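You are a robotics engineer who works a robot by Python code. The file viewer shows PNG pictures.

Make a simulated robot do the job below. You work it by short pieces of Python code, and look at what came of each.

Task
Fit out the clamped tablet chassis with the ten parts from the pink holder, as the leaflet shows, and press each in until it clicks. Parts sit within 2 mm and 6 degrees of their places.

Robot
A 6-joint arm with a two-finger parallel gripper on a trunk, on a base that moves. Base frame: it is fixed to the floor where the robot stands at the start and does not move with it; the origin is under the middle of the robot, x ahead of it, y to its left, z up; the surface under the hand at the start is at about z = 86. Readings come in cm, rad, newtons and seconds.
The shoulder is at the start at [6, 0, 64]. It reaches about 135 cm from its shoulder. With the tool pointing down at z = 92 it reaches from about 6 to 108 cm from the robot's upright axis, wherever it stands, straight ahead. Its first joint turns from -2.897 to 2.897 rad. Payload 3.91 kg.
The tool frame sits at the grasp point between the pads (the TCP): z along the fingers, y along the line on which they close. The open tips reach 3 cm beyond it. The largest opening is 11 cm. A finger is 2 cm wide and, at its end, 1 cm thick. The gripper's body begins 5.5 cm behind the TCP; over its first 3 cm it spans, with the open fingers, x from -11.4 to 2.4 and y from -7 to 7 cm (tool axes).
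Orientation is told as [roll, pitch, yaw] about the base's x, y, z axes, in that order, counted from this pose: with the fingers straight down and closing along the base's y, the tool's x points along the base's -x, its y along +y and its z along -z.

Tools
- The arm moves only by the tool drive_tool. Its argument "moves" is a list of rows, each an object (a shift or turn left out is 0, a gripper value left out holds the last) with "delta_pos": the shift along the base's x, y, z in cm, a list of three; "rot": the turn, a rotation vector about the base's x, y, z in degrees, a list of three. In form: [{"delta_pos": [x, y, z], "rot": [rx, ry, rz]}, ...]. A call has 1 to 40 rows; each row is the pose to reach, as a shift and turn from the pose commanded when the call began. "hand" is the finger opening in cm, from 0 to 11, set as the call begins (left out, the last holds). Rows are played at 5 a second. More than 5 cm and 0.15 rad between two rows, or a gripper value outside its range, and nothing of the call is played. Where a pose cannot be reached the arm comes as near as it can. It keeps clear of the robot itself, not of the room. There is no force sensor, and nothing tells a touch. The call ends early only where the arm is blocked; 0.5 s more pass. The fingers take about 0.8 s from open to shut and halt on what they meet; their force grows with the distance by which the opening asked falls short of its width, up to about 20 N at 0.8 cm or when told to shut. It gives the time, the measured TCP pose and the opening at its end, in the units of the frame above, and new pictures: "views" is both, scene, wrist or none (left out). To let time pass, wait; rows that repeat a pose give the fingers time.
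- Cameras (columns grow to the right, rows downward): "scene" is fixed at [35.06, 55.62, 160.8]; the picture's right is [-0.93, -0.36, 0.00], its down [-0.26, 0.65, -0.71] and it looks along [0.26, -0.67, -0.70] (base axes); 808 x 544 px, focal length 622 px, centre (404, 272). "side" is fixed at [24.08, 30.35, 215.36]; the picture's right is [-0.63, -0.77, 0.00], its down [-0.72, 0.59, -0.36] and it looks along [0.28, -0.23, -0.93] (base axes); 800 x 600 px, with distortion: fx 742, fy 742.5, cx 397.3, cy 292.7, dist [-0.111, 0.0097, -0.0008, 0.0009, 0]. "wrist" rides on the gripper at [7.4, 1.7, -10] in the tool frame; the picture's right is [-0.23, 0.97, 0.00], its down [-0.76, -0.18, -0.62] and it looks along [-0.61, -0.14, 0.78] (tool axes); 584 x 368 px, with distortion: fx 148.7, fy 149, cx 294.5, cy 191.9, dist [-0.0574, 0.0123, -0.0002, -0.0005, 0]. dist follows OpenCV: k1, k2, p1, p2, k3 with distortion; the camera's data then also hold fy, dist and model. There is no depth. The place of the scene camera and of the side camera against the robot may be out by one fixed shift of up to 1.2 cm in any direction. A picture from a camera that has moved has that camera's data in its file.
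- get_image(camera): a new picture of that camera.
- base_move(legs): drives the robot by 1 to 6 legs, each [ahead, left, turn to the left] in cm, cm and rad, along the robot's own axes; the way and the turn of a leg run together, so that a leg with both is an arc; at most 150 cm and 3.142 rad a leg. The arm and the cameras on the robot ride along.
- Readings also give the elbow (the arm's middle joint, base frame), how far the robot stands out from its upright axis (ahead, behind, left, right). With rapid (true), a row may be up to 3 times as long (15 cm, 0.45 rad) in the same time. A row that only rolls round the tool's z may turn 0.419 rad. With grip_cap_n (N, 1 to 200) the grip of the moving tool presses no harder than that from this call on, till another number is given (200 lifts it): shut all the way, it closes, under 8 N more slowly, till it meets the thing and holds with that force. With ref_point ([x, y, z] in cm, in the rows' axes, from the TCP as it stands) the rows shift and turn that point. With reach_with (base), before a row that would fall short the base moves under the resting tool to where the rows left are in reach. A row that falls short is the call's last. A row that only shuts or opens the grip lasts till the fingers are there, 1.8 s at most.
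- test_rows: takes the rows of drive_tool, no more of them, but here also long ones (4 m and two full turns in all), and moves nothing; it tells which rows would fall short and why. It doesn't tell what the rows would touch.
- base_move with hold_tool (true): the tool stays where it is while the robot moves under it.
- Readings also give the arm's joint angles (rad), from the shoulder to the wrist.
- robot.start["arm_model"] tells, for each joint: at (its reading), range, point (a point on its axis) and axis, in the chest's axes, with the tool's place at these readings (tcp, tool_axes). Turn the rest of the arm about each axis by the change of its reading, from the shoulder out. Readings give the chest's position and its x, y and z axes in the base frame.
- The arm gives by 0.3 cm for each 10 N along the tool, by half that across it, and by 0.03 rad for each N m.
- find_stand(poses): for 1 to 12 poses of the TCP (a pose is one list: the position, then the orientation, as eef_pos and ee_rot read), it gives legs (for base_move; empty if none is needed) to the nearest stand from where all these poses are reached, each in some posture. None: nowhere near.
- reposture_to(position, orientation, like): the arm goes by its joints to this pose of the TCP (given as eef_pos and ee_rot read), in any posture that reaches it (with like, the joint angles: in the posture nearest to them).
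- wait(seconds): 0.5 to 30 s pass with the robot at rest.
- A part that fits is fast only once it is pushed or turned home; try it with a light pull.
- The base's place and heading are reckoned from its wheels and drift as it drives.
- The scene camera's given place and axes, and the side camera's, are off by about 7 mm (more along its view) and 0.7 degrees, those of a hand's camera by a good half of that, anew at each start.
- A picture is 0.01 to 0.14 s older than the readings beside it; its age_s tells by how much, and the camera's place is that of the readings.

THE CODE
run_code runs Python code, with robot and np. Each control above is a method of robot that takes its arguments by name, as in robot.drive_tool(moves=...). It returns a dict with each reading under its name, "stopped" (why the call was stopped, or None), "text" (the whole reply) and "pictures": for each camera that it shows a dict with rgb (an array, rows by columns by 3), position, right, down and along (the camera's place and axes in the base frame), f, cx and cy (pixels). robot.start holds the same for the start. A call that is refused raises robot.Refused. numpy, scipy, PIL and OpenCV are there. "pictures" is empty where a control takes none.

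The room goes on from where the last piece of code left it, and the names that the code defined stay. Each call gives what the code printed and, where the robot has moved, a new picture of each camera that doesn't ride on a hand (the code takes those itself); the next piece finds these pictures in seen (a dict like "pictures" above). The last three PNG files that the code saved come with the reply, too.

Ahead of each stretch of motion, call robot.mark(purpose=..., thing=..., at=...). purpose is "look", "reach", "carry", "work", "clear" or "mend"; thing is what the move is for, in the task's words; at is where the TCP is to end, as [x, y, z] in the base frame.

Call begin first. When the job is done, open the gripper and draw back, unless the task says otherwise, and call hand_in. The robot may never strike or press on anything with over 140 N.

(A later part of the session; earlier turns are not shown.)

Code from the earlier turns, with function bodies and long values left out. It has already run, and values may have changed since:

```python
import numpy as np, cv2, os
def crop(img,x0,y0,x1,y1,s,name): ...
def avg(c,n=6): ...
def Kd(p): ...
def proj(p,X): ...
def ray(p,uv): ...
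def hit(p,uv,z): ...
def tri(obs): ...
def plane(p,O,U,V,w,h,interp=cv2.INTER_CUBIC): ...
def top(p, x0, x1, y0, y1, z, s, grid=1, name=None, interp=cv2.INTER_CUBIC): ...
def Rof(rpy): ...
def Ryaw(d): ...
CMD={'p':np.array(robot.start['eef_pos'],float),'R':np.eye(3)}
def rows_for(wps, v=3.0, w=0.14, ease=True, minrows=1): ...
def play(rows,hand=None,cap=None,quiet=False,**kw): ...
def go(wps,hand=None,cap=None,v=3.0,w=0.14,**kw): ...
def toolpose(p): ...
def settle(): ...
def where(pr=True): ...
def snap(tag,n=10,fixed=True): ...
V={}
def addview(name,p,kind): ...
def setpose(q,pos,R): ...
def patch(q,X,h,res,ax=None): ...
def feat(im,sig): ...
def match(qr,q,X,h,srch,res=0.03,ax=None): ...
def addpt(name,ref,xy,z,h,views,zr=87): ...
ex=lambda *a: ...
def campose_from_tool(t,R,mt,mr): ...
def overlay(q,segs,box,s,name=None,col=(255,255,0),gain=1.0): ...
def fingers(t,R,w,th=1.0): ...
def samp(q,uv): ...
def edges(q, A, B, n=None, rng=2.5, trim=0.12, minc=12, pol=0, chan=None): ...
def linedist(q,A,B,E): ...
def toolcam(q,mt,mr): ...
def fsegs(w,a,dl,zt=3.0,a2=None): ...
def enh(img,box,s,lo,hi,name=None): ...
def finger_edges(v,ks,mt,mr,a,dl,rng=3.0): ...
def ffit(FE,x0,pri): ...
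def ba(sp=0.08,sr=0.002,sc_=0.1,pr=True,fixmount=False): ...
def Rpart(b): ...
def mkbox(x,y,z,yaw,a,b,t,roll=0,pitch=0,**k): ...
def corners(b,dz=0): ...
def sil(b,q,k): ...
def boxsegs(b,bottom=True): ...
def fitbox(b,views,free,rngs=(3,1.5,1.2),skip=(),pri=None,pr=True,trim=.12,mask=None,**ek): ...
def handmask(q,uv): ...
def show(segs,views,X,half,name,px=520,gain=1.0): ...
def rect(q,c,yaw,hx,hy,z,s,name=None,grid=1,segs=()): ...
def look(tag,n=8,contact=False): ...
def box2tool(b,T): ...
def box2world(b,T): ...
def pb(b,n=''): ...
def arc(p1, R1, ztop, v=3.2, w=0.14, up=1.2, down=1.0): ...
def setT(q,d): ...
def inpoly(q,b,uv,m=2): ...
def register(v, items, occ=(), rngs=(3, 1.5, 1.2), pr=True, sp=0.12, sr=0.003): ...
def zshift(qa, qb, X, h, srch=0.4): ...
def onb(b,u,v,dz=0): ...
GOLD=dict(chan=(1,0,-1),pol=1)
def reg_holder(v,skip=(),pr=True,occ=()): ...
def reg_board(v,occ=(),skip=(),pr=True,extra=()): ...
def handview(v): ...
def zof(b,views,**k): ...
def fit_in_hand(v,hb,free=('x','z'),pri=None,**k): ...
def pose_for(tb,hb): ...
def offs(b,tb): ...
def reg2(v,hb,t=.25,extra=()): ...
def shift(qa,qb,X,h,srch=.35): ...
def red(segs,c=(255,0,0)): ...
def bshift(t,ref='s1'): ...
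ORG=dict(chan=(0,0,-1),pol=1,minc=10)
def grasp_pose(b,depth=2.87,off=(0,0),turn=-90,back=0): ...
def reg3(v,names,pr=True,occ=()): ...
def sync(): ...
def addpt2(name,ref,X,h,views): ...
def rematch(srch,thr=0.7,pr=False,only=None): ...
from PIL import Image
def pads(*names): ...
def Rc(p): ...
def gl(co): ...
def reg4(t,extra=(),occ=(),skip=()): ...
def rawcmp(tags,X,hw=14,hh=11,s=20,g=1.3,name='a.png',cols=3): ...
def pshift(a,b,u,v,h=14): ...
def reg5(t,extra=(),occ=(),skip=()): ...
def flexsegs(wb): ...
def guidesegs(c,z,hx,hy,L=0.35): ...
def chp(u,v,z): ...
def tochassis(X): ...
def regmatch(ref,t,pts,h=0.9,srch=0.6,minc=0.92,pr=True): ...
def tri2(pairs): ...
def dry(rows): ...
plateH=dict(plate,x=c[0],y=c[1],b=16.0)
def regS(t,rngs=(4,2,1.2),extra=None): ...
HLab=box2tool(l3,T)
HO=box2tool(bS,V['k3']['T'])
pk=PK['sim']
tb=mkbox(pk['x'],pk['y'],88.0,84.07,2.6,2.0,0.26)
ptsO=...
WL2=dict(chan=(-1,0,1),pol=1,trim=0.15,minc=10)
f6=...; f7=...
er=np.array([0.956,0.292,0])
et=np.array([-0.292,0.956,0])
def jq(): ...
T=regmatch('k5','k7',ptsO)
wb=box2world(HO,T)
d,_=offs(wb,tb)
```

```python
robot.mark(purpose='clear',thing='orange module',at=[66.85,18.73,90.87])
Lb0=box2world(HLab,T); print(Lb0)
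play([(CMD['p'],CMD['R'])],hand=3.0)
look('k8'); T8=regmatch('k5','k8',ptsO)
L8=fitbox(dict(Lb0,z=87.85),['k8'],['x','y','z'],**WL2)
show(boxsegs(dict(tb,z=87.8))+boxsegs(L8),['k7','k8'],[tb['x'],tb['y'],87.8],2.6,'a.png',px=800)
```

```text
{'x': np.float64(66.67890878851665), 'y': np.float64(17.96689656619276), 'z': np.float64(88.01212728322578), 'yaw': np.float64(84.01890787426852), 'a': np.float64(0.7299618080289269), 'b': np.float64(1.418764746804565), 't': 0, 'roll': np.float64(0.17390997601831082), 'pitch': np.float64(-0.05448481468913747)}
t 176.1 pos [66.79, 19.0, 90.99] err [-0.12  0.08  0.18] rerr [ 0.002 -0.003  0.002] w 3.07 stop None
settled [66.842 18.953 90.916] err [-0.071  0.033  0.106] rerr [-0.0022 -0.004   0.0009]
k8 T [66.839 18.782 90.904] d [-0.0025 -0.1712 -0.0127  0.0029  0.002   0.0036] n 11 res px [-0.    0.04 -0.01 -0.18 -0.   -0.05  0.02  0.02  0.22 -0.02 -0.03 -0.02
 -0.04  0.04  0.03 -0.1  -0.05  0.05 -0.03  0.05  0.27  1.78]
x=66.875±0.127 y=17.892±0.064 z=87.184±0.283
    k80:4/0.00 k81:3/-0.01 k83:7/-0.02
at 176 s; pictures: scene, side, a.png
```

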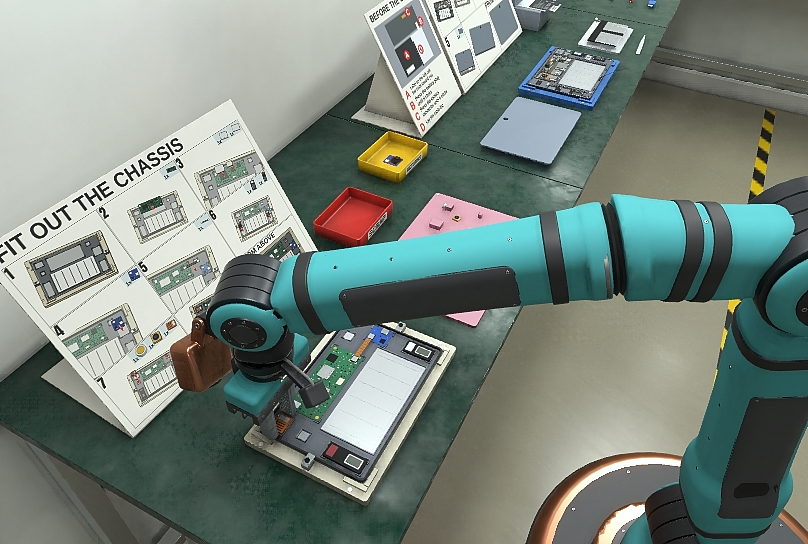

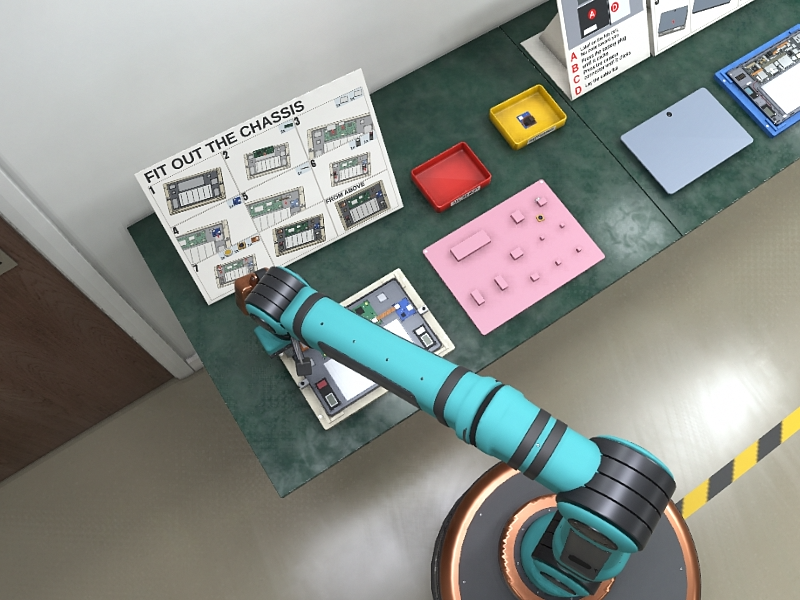

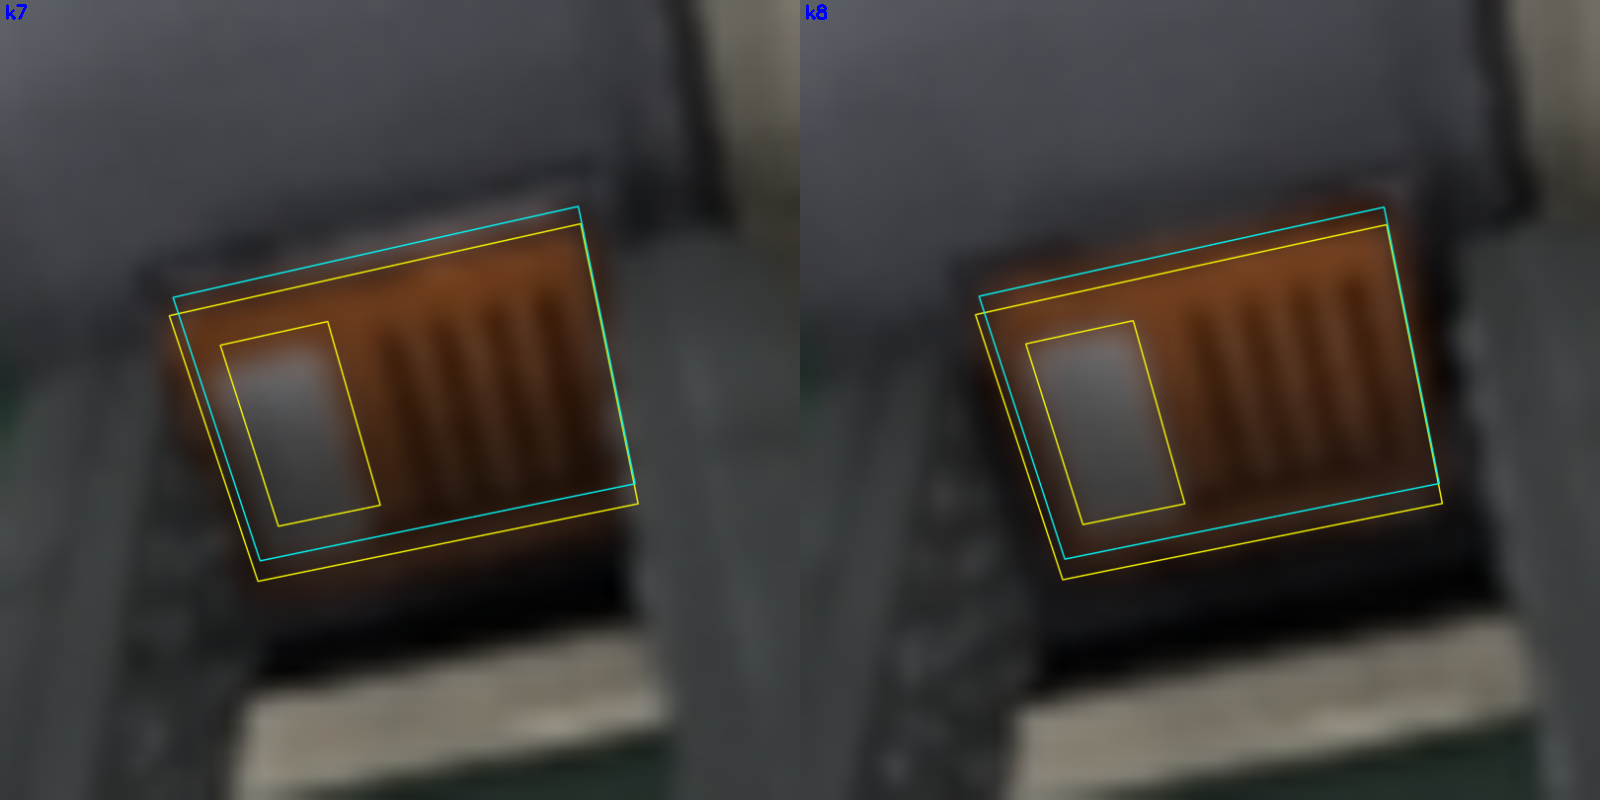

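```python
for z in (87.65,87.75,87.85):
    print(z); L8=fitbox(dict(Lb0,z=z,x=Lb0['x']+(87.8-z)*0.0),['k8'],['x','y'],**WL2)
L8=fitbox(dict(Lb0,z=87.75,x=Lb0['x']-0.02),['k8'],['y','z'],**WL2)
print(shift('k7_scene','k8_scene',np.array([tb['x'],tb['y'],87.9]),0.7) if False else '')
show([],['k7_scene','k8_scene'],[tb['x'],tb['y'],87.8],3.2,'a.png',px=700,gain=1.5)
```

```text
87.65
x=66.667±0.013 y=17.996±0.010
    k80:4/0.00 k81:3/-0.19 k83:7/-0.16
87.75
x=66.622±0.013 y=18.017±0.011
    k80:4/0.00 k81:3/-0.24 k83:6/-0.18
87.85
x=66.577±0.012 y=18.037±0.011
    k80:4/0.00 k81:3/-0.31 k83:6/-0.18
y=17.998±0.012 z=87.662±0.028
    k80:4/-0.02 k81:3/-0.20 k83:7/-0.16
at 176 s; pictures: a.png
```

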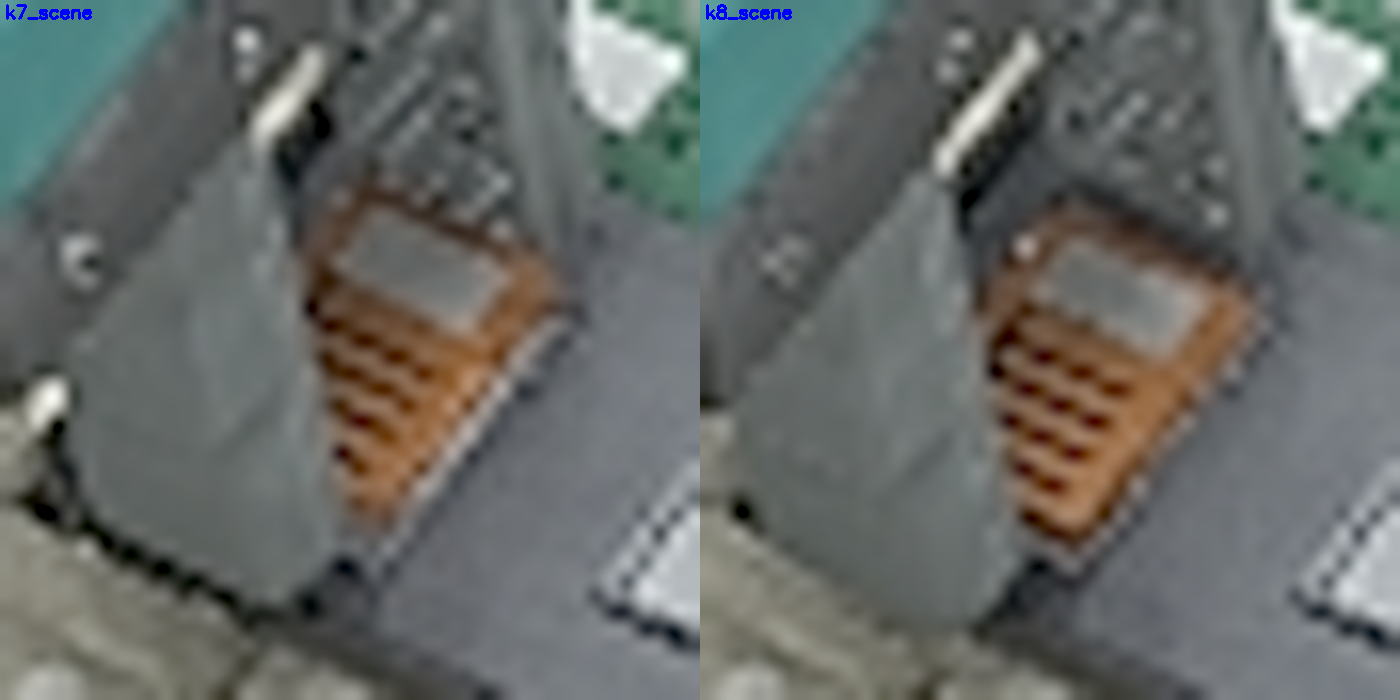

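```python
robot.mark(purpose='work',thing='orange module',at=[66.70,18.73,90.7])
p=CMD['p'].copy(); R=CMD['R']; pc=p+[-0.16,-0.05,0]
play([(np.r_[p[:2],91.1],R),(np.r_[pc[:2],91.45],R)])
look('k9'); T9=regmatch('k5','k9',ptsO)
L9=fitbox(dict(Lb0,z=87.7,x=Lb0['x']-0.02),['k9'],['y','z'],**WL2)
show(boxsegs(dict(tb,z=87.7)),['k9','k9_scene'],[tb['x'],tb['y'],87.8],2.6,'a.png',px=800,gain=1.5)
```

```text
t 176.9 pos [66.66, 19.03, 91.76] err [-0.09  0.16  0.31] rerr [ 0.002 -0.003  0.002] w 3.08 stop None
settled [66.601 18.935 91.58 ] err [-0.151  0.065  0.13 ] rerr [-0.0026 -0.0032  0.0043]
k9 T [66.747 18.802 91.518] d [ 1.459e-01 -1.335e-01 -6.210e-02  1.700e-03 -1.000e-04  3.000e-04] n 11 res px [-0.05 -0.04  0.02 -0.31 -0.08 -0.01 -0.07 -0.04  0.22  0.02 -0.03  0.2
  0.01  0.07 -0.02 -0.08  0.22 -0.32 -0.    0.03  0.26  0.29]
y=18.006±0.013 z=87.650±0.021
    k90:4/-0.03 k91:4/-0.24 k92:3/-0.09 k93:7/-0.24
at 177 s; pictures: scene, side, a.png
```

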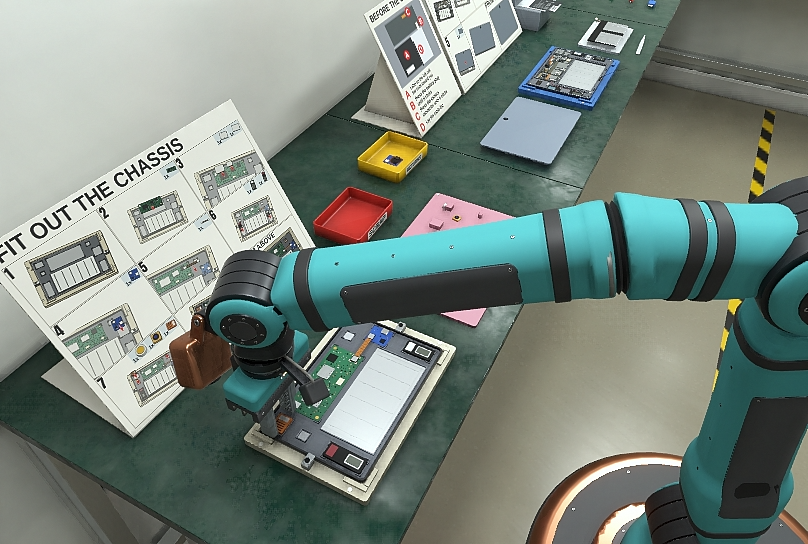

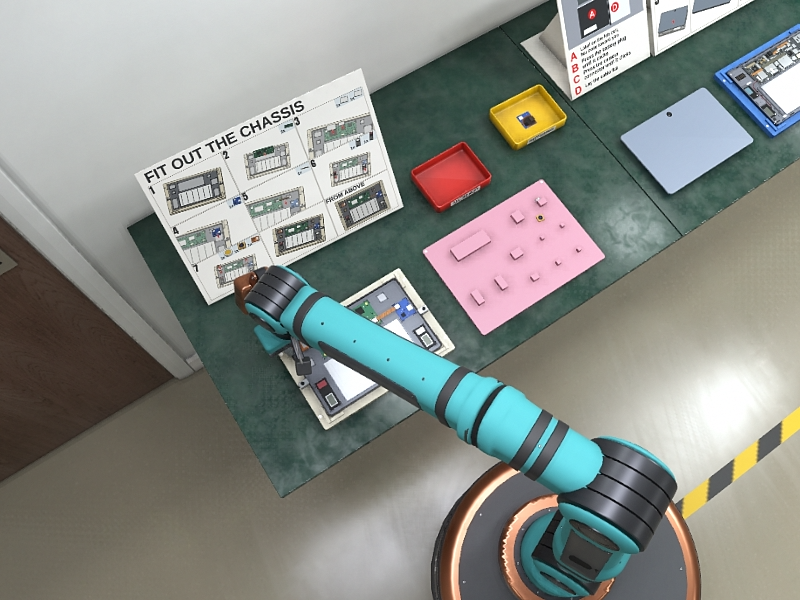

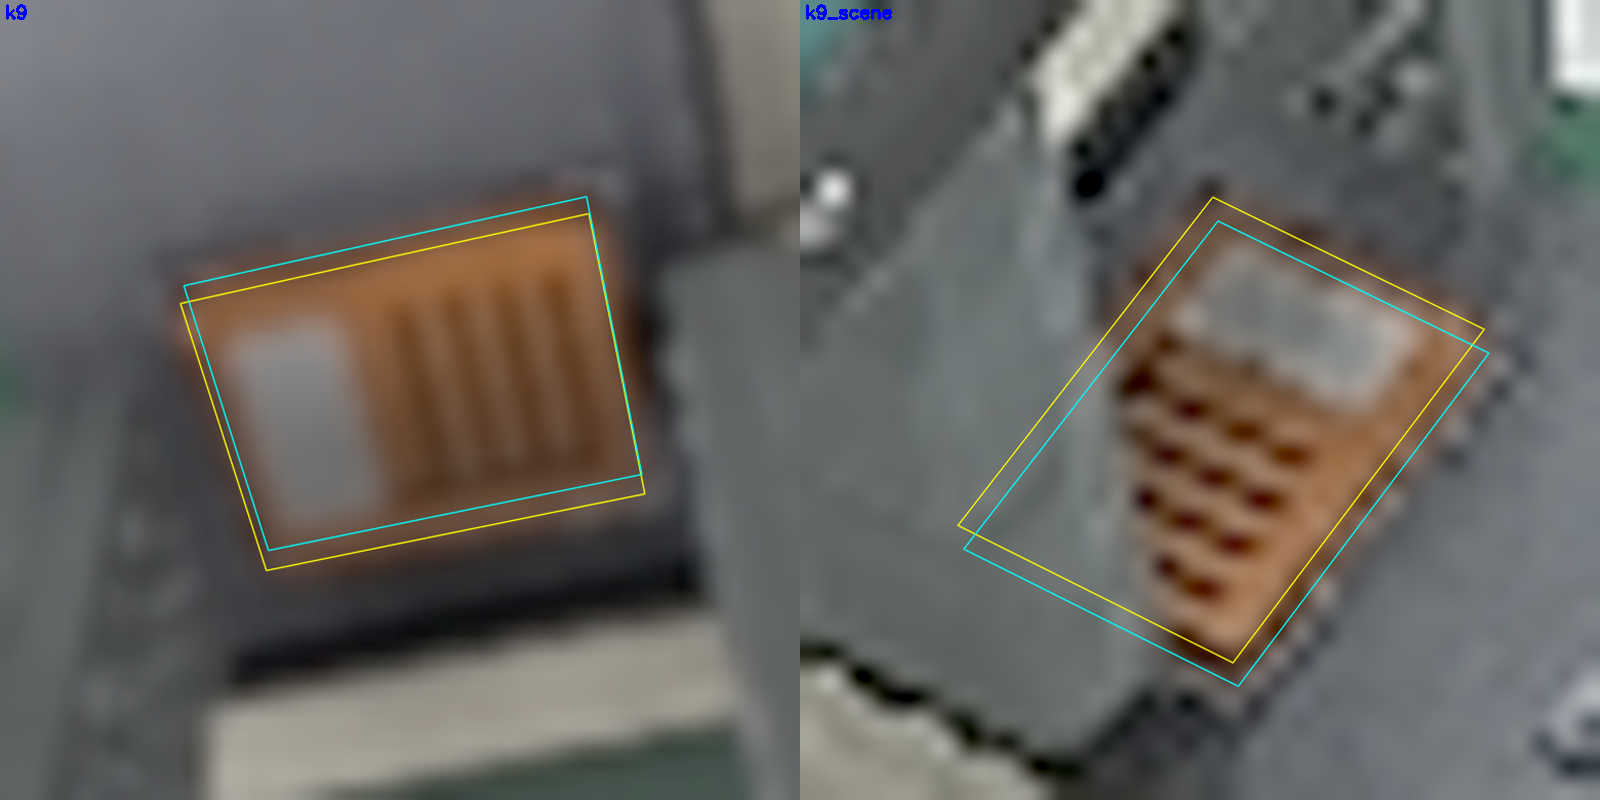

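```python
pc=CMD['p'][:2]+np.array([-0.05,-0.06]); R=CMD['R']
play([(np.r_[pc,z],R) for z in (91.4,91.15,90.85,90.55,90.25,89.95)],hand=0,cap=200)
look('k10',contact=True); T10=regmatch('k5','k10',ptsO)
play([(np.r_[pc,z],R) for z in (90.9,91.4)])
look('k11'); T11=regmatch('k5','k11',ptsO)
Xo=onb(dict(tb,z=87.7),-0.5,0.35,0); print(Xo)
print(shift(V['k9_scene'],V['k11_scene'],Xo,0.6))
rawcmp(['k9_scene','k10_scene','k11_scene'],[tb['x'],tb['y'],87.7],hw=14,hh=14,s=19)
```

```text
t 178.8 pos [66.57, 19.02, 90.84] err [-0.13  0.21  0.89] rerr [ 0.002 -0.007  0.002] w 0.0 stop None
settled [66.579 18.86  90.752] err [-0.124  0.05   0.802] rerr [ 0.001  -0.0075  0.0014]
k10 T [66.654 18.731 90.764] d [ 0.0745 -0.1299  0.0115  0.0013  0.0026  0.0021] n 11 res px [ 0.03  0.16 -0.07 -0.16 -0.04 -0.04  0.09 -0.03 -0.2  -0.27 -0.13 -0.02
 -0.01  0.03  0.07  0.04  2.57 -1.2   0.05  0.12  0.09  0.03]
t 179.7 pos [66.6, 18.97, 91.48] err [-0.1   0.16  0.08] rerr [-0.002 -0.004  0.002] w 0.0 stop None
settled [66.557 18.719 91.418] err [-0.146 -0.091  0.018] rerr [-0.0027 -0.0041  0.0022]
k11 T [66.617 18.689 91.405] d [ 0.0598 -0.03   -0.0124  0.0018  0.001   0.0017] n 10 res px [ 0.   -0.03 -0.04 -0.19 -0.02  0.01 -0.04 -0.05 -0.12 -0.09 -0.04  0.06
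 -0.    0.03  0.09  0.01  0.1   0.05  0.22  0.05]
[66.30070199 18.2688002  87.7       ]
   None
at 180 s; pictures: scene, side, a.png
```

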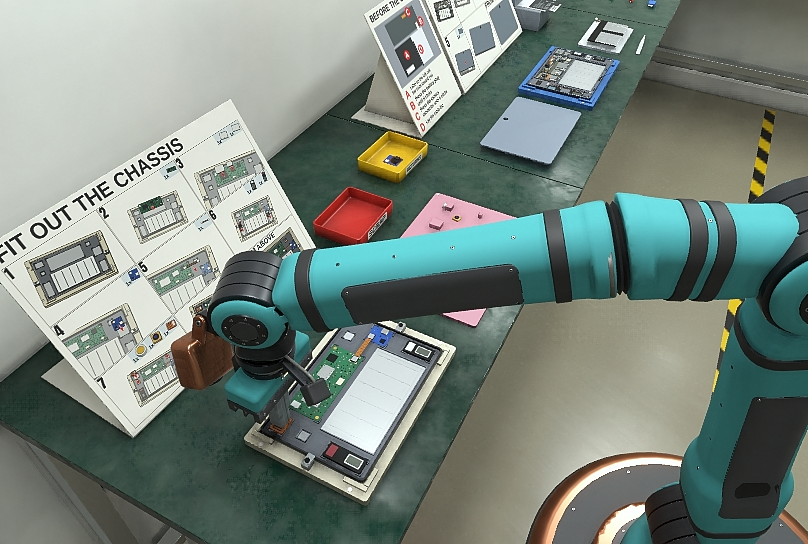

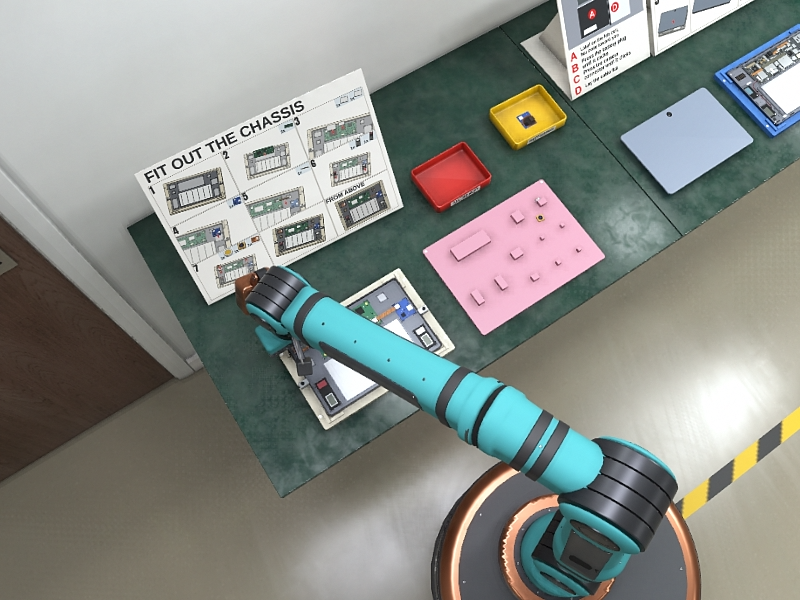

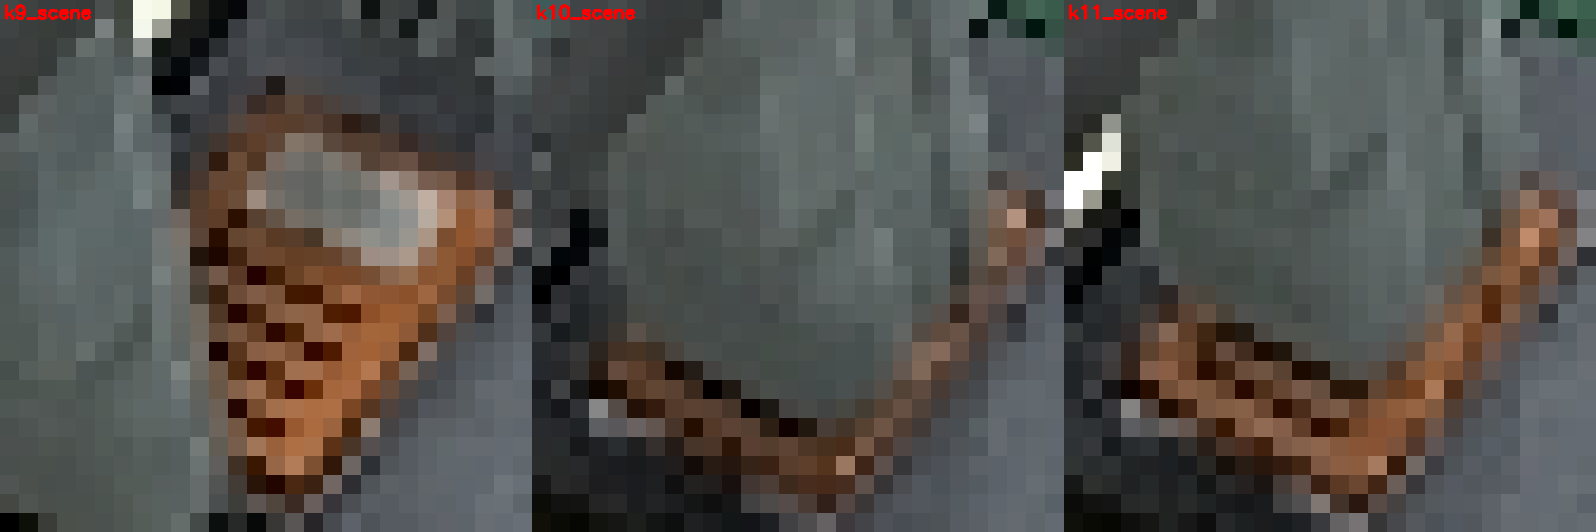

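```python
show(boxsegs(dict(tb,z=87.7))+fingers(*T11,0.0),['k9','k10','k11'],[tb['x'],tb['y'],87.7],2.2,'a.png',px=560,gain=1.8)
rawcmp(['k9','k10','k11'],[tb['x'],tb['y'],87.7],hw=22,hh=22,s=12,g=1.8,name='b.png')
for t in ('k8','k9','k10','k11'):
    try:
        print(t); b_=fitbox(dict(tb,z=87.7),[t],['z','y'],skip=[(t,k) for k in ()],**ORG)
    except Exception as e: print(e)
print(ORG)
```

```text
k8
z=87.661±0.029 y=18.517±0.010
    k80:10/0.02 k83:4/0.01
k9
z=87.630±0.029 y=18.512±0.011
    k90:11/0.03 k93:6/0.00
k10
z=87.198±0.232 y=18.849±0.973
    k100:4/-0.01
k11
z=87.604±0.235 y=18.753±0.972
    k110:15/0.01
{'chan': (0, 0, -1), 'pol': 1, 'minc': 10}
at 180 s; pictures: a.png, b.png
```

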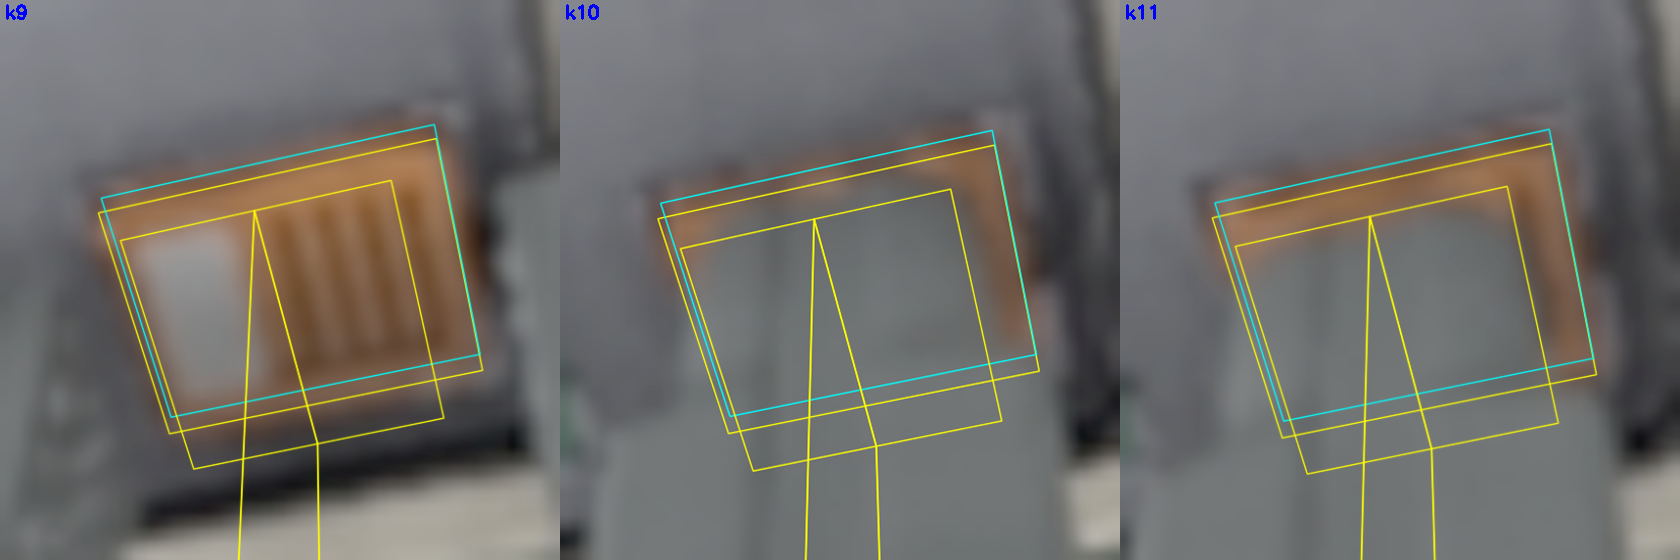

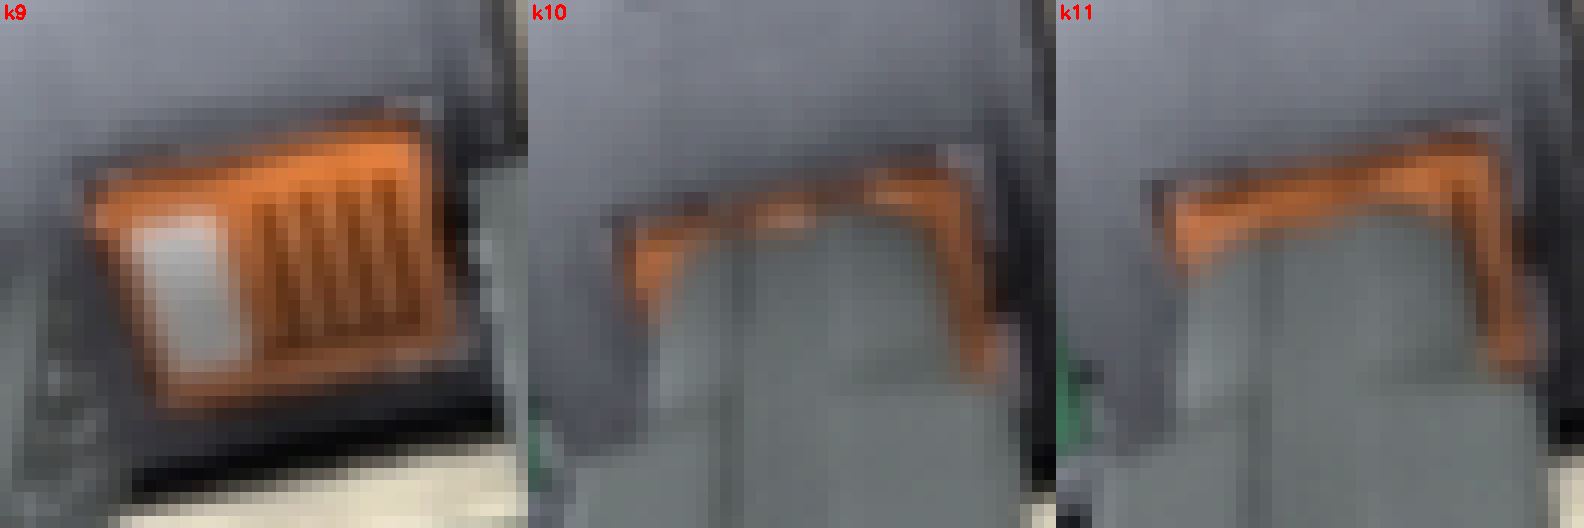

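```python
Xc=onb(dict(tb,z=87.7),0.9,0.6,0); print(Xc)
rawcmp(['k8_scene','k9_scene','k10_scene','k11_scene'],Xc,hw=10,hh=9,s=38,g=1.6,cols=2)
print(shift(V['k9_scene'],V['k11_scene'],onb(dict(tb,z=87.7),1.1,0.75,0),0.35))
print(shift(V['k8_scene'],V['k9_scene'],onb(dict(tb,z=87.7),1.1,0.75,0),0.35))
```

```text
[66.19667846 19.68713693 87.7       ]
-0.056  0.023 (0.79)
-0.001  0.002 (0.98)
at 180 s; pictures: a.png
```

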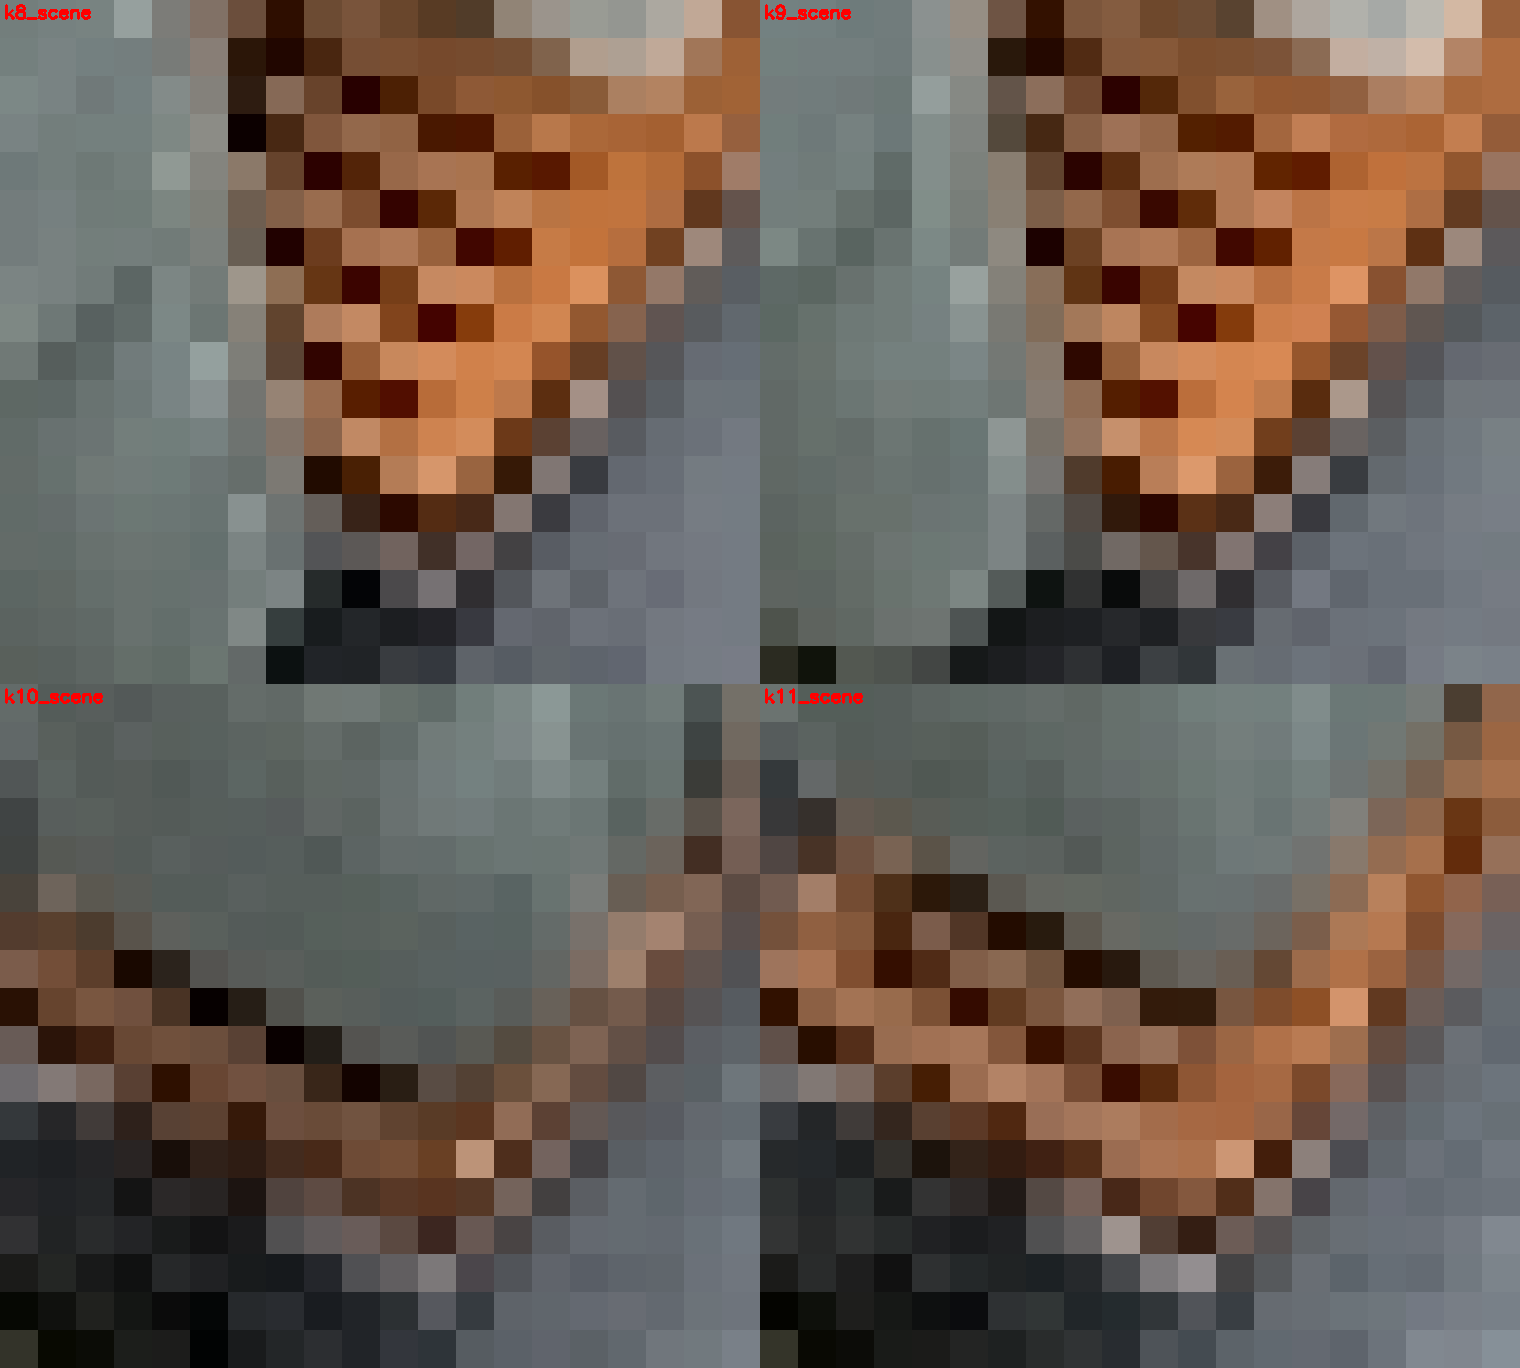

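```python
Xc=np.array([60.3,-34.0,86.7])
c=[]
for k,q in V.items():
    if q.get('kind')=='wrist' and 'position' in q:
        d=np.linalg.norm(q['position']-Xc)
        if d<26:
            uv=proj(q,Xc); c.append((k,round(d,1),uv.round(0),q['position'].round(1)))
for x in c: print(x)
```

```text
('b1', np.float64(25.9), array([313., 247.]), array([ 64.5, -12.1,  99.9]))
('b2', np.float64(25.8), array([313., 249.]), array([ 64.5, -12.1,  99.7]))
('s1', np.float64(21.5), array([348., 209.]), array([ 58.1, -18.1, 100.9]))
('s2', np.float64(20.7), array([350., 216.]), array([ 58.2, -18. ,  99.7]))
('s3', np.float64(20.7), array([350., 216.]), array([ 58.3, -18. ,  99.7]))
('t1', np.float64(22.8), array([396., 208.]), array([ 52.3, -17.2,  99.9]))
('t2', np.float64(22.8), array([398., 209.]), array([ 52.2, -17.2,  99.8]))
('u1', np.float64(19.0), array([396., 143.]), array([ 51.7, -21.9,  98.6]))
('u2', np.float64(17.3), array([409., 149.]), array([ 51.4, -22.8,  96.4]))
('u3', np.float64(17.2), array([410., 150.]), array([ 51.3, -22.9,  96.2]))
('f1', np.float64(17.6), array([350., 174.]), array([ 57.3, -23.9, 100.7]))
('f2', np.float64(16.8), array([351., 179.]), array([ 57.5, -23.9,  99.8]))
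('f3', np.float64(16.7), array([351., 177.]), array([ 57.5, -24. ,  99.9]))
('h1', np.float64(24.7), array([202., 238.]), array([ 53.9, -16.1, 102.5]))
('h2', np.float64(24.0), array([200., 245.]), array([ 53.5, -16.4, 101.5]))
('h3', np.float64(24.0), array([200., 245.]), array([ 53.5, -16.4, 101.5]))
('k1', np.float64(18.6), array([412., 136.]), array([ 57.2, -17.5,  94.7]))
('k2', np.float64(17.8), array([414., 140.]), array([ 57.2, -18.1,  94. ]))
('k3', np.float64(17.9), array([417., 140.]), array([ 57.1, -18. ,  94. ]))
at 180 s; pictures: none, as the robot has not moved
```

```python
show([],['u2','f2','k2','s2','k11_scene','k11_side'],Xc,4.0,'a.png',px=560,gain=1.0)
```

```text
at 180 s; pictures: a.png
```

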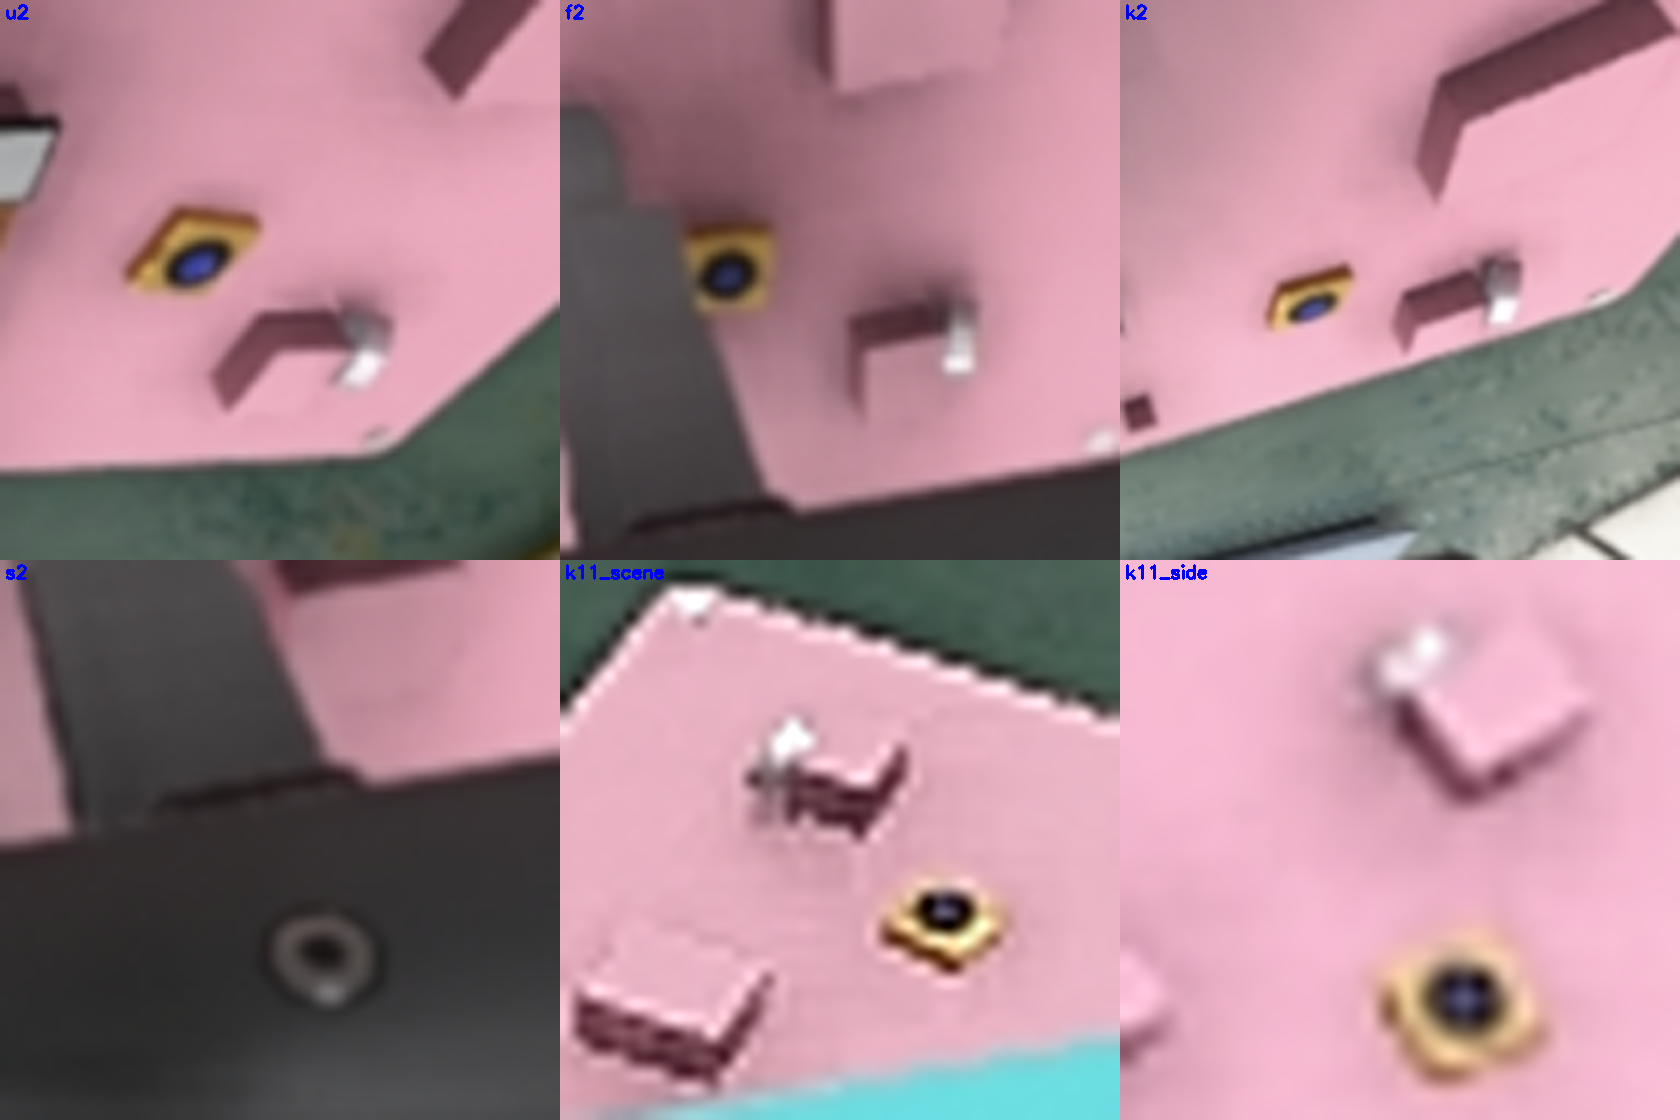

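```python
print(GOLD)
def blob(q,X,r,f):
    c=proj(q,np.array(X)); x0,y0=int(c[0])-r,int(c[1])-r
    a=q['rgb'][y0:y0+2*r+1,x0:x0+2*r+1].astype(float); w=np.clip(f(a),0,None)
    yy,xx=np.mgrid[0:2*r+1,0:2*r+1]
    return np.array([x0+(w*xx).sum()/w.sum(),y0+(w*yy).sum()/w.sum()])
dark=lambda a:110-a[...,0]
obs=[(t,blob(V[t],(58.7,-33.15,86.8),7,dark)) for t in ('u1','u2','u3','f1','f2','k1','k2','k11_scene','k11_side')]
print(obs)
print(tri2(obs))
cm=mkbox(58.7,-33.15,86.7,0,1.3,1.3,0.25)
cm=fitbox(cm,['u1','u2','f1','f2','k1','k2','k11_scene','k11_side'],['x','y','z','yaw','a','b'],**GOLD)
show(boxsegs(cm),['u2','f2','k2','f1','k11_scene','k11_side'],[58.7,-33.15,86.7],1.6,'a.png',px=560,gain=1.0)
```

```text
{'chan': (1, 0, -1), 'pol': 1}
[('u1', array([381.71357889, 138.87520616])), ('u2', array([393.86407767, 145.63933837])), ('u3', array([395.45280181, 146.34411433])), ('f1', array([333.12722949, 171.73959572])), ('f2', array([333.45034642, 176.1578137 ])), ('k1', array([393.22641509, 140.73207547])), ('k2', array([394.66483516, 144.05054945])), ('k11_scene', array([455.21059269, 216.07692308])), ('k11_side', array([540.04565217, 216.97173913]))]
[ 58.66160742 -33.15650425  86.80265387]
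x=58.647±0.008 y=-33.188±0.015 z=86.768±0.014 yaw=-15.639±0.701 a=1.277±0.012 b=1.261±0.013
    u10:7/-0.07 u11:7/0.26 u12:3/0.03 u13:3/-0.38 u20:8/0.04 u21:8/0.14 u22:3/-0.08 u23:3/-0.58 f10:6/0.10 f12:2/0.21 f13:6/0.05 f20:5/0.22 f22:2/0.14 f23:5/-0.06 k10:9/-0.49 k11:4/-0.35 k12:2/-0.09 k13:3/0.15 k20:10/-0.29 k21:4/-0.26 k22:2/0.00 k23:3/0.00 k11_scene0:4/0.29 k11_scene1:3/0.24 k11_scene3:2/0.42 k11_side0:3/0.29 k11_side1:3/0.02 k11_side2:3/0.64 k11_side3:2/0.61
at 180 s; pictures: a.png
```

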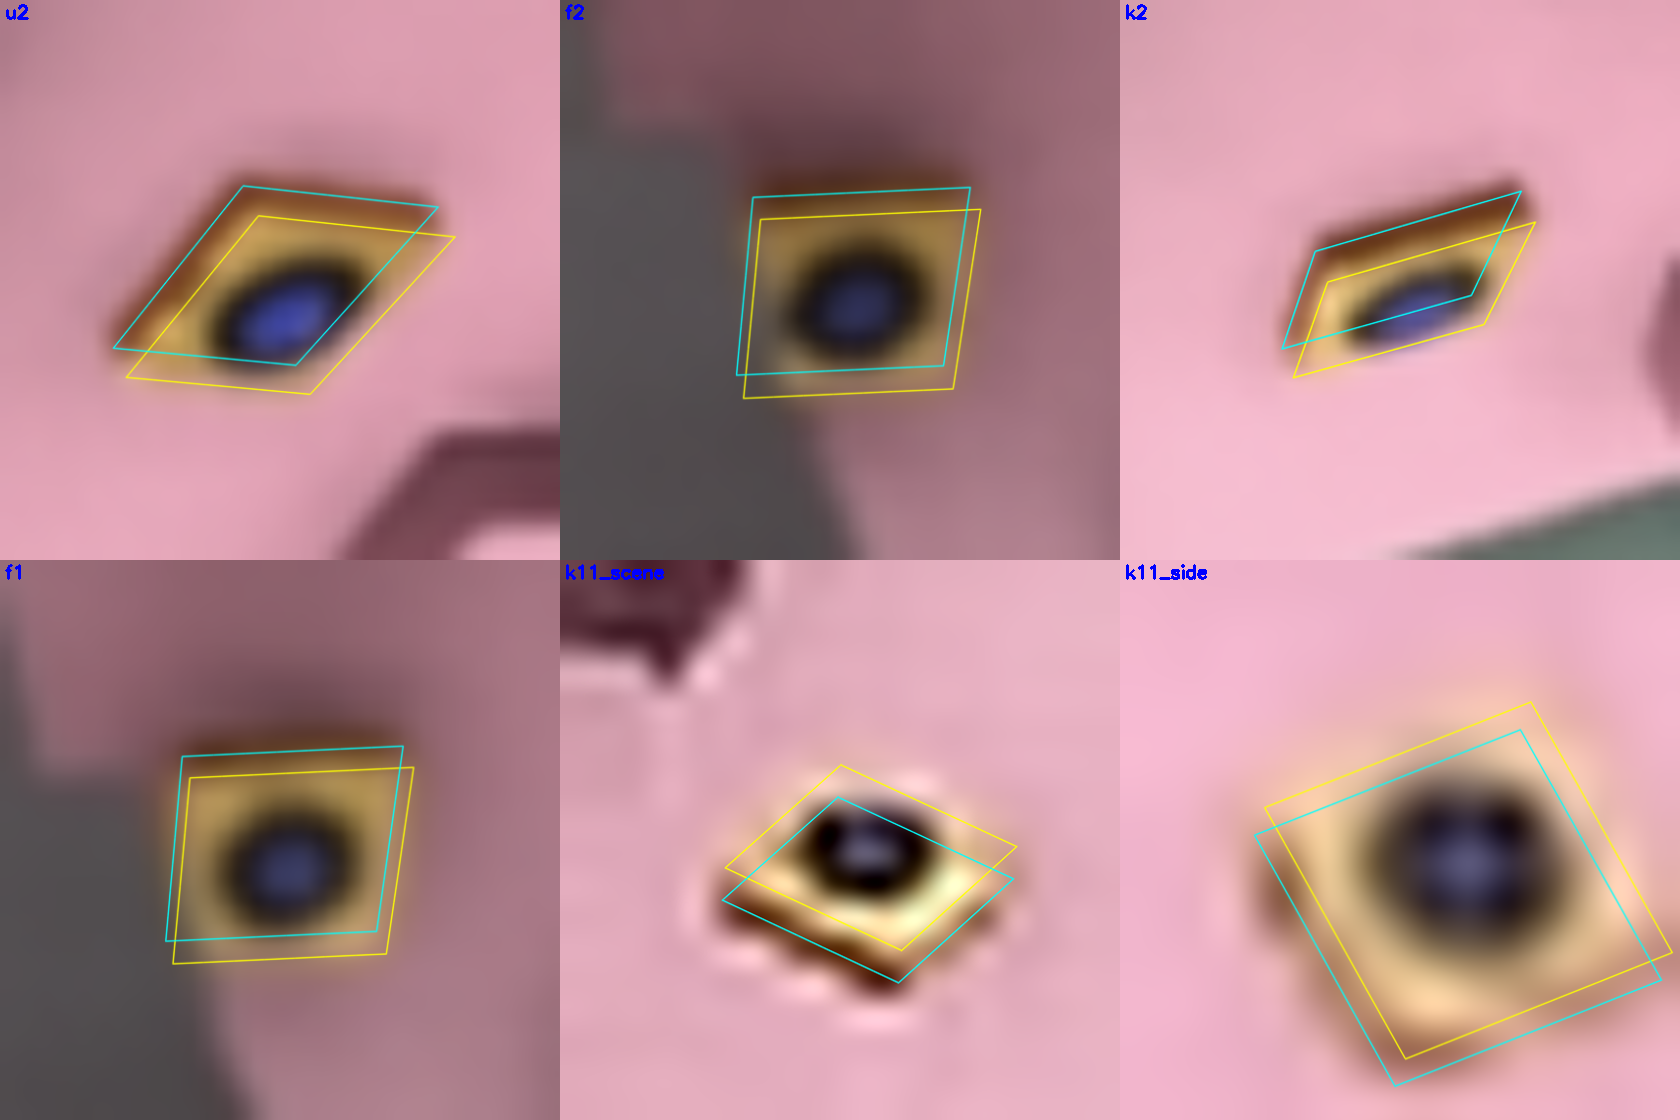

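```python
print(plateH)
yh=plateH['yaw']
pB=mkbox(61.5,-29.7,87.24,yh,2.3,2.0,0.79); pS=mkbox(61.4,-35.5,87.24,yh,1.3,1.3,0.79)
show(boxsegs(pB)+boxsegs(pS),['u2','f2','k2','f1','k11_scene','k11_side'],[61.3,-32.7,86.9],4.2,'a.png',px=560,gain=1.0)
a=V['scene']['rgb']; Image.fromarray(a[310:420,110:250]).resize((1400,1100),Image.BICUBIC).save('b.png')
```

```text
{'x': np.float64(55.56005799729116), 'y': np.float64(-30.67100310630135), 'z': np.float64(86.4493111196186), 'yaw': np.float64(-5.9861362629559265), 'a': np.float64(20.40754238411308), 'b': 16.0, 't': np.float64(0.1519002368931686), 'roll': 0, 'pitch': 0}
at 180 s; pictures: a.png, b.png
```

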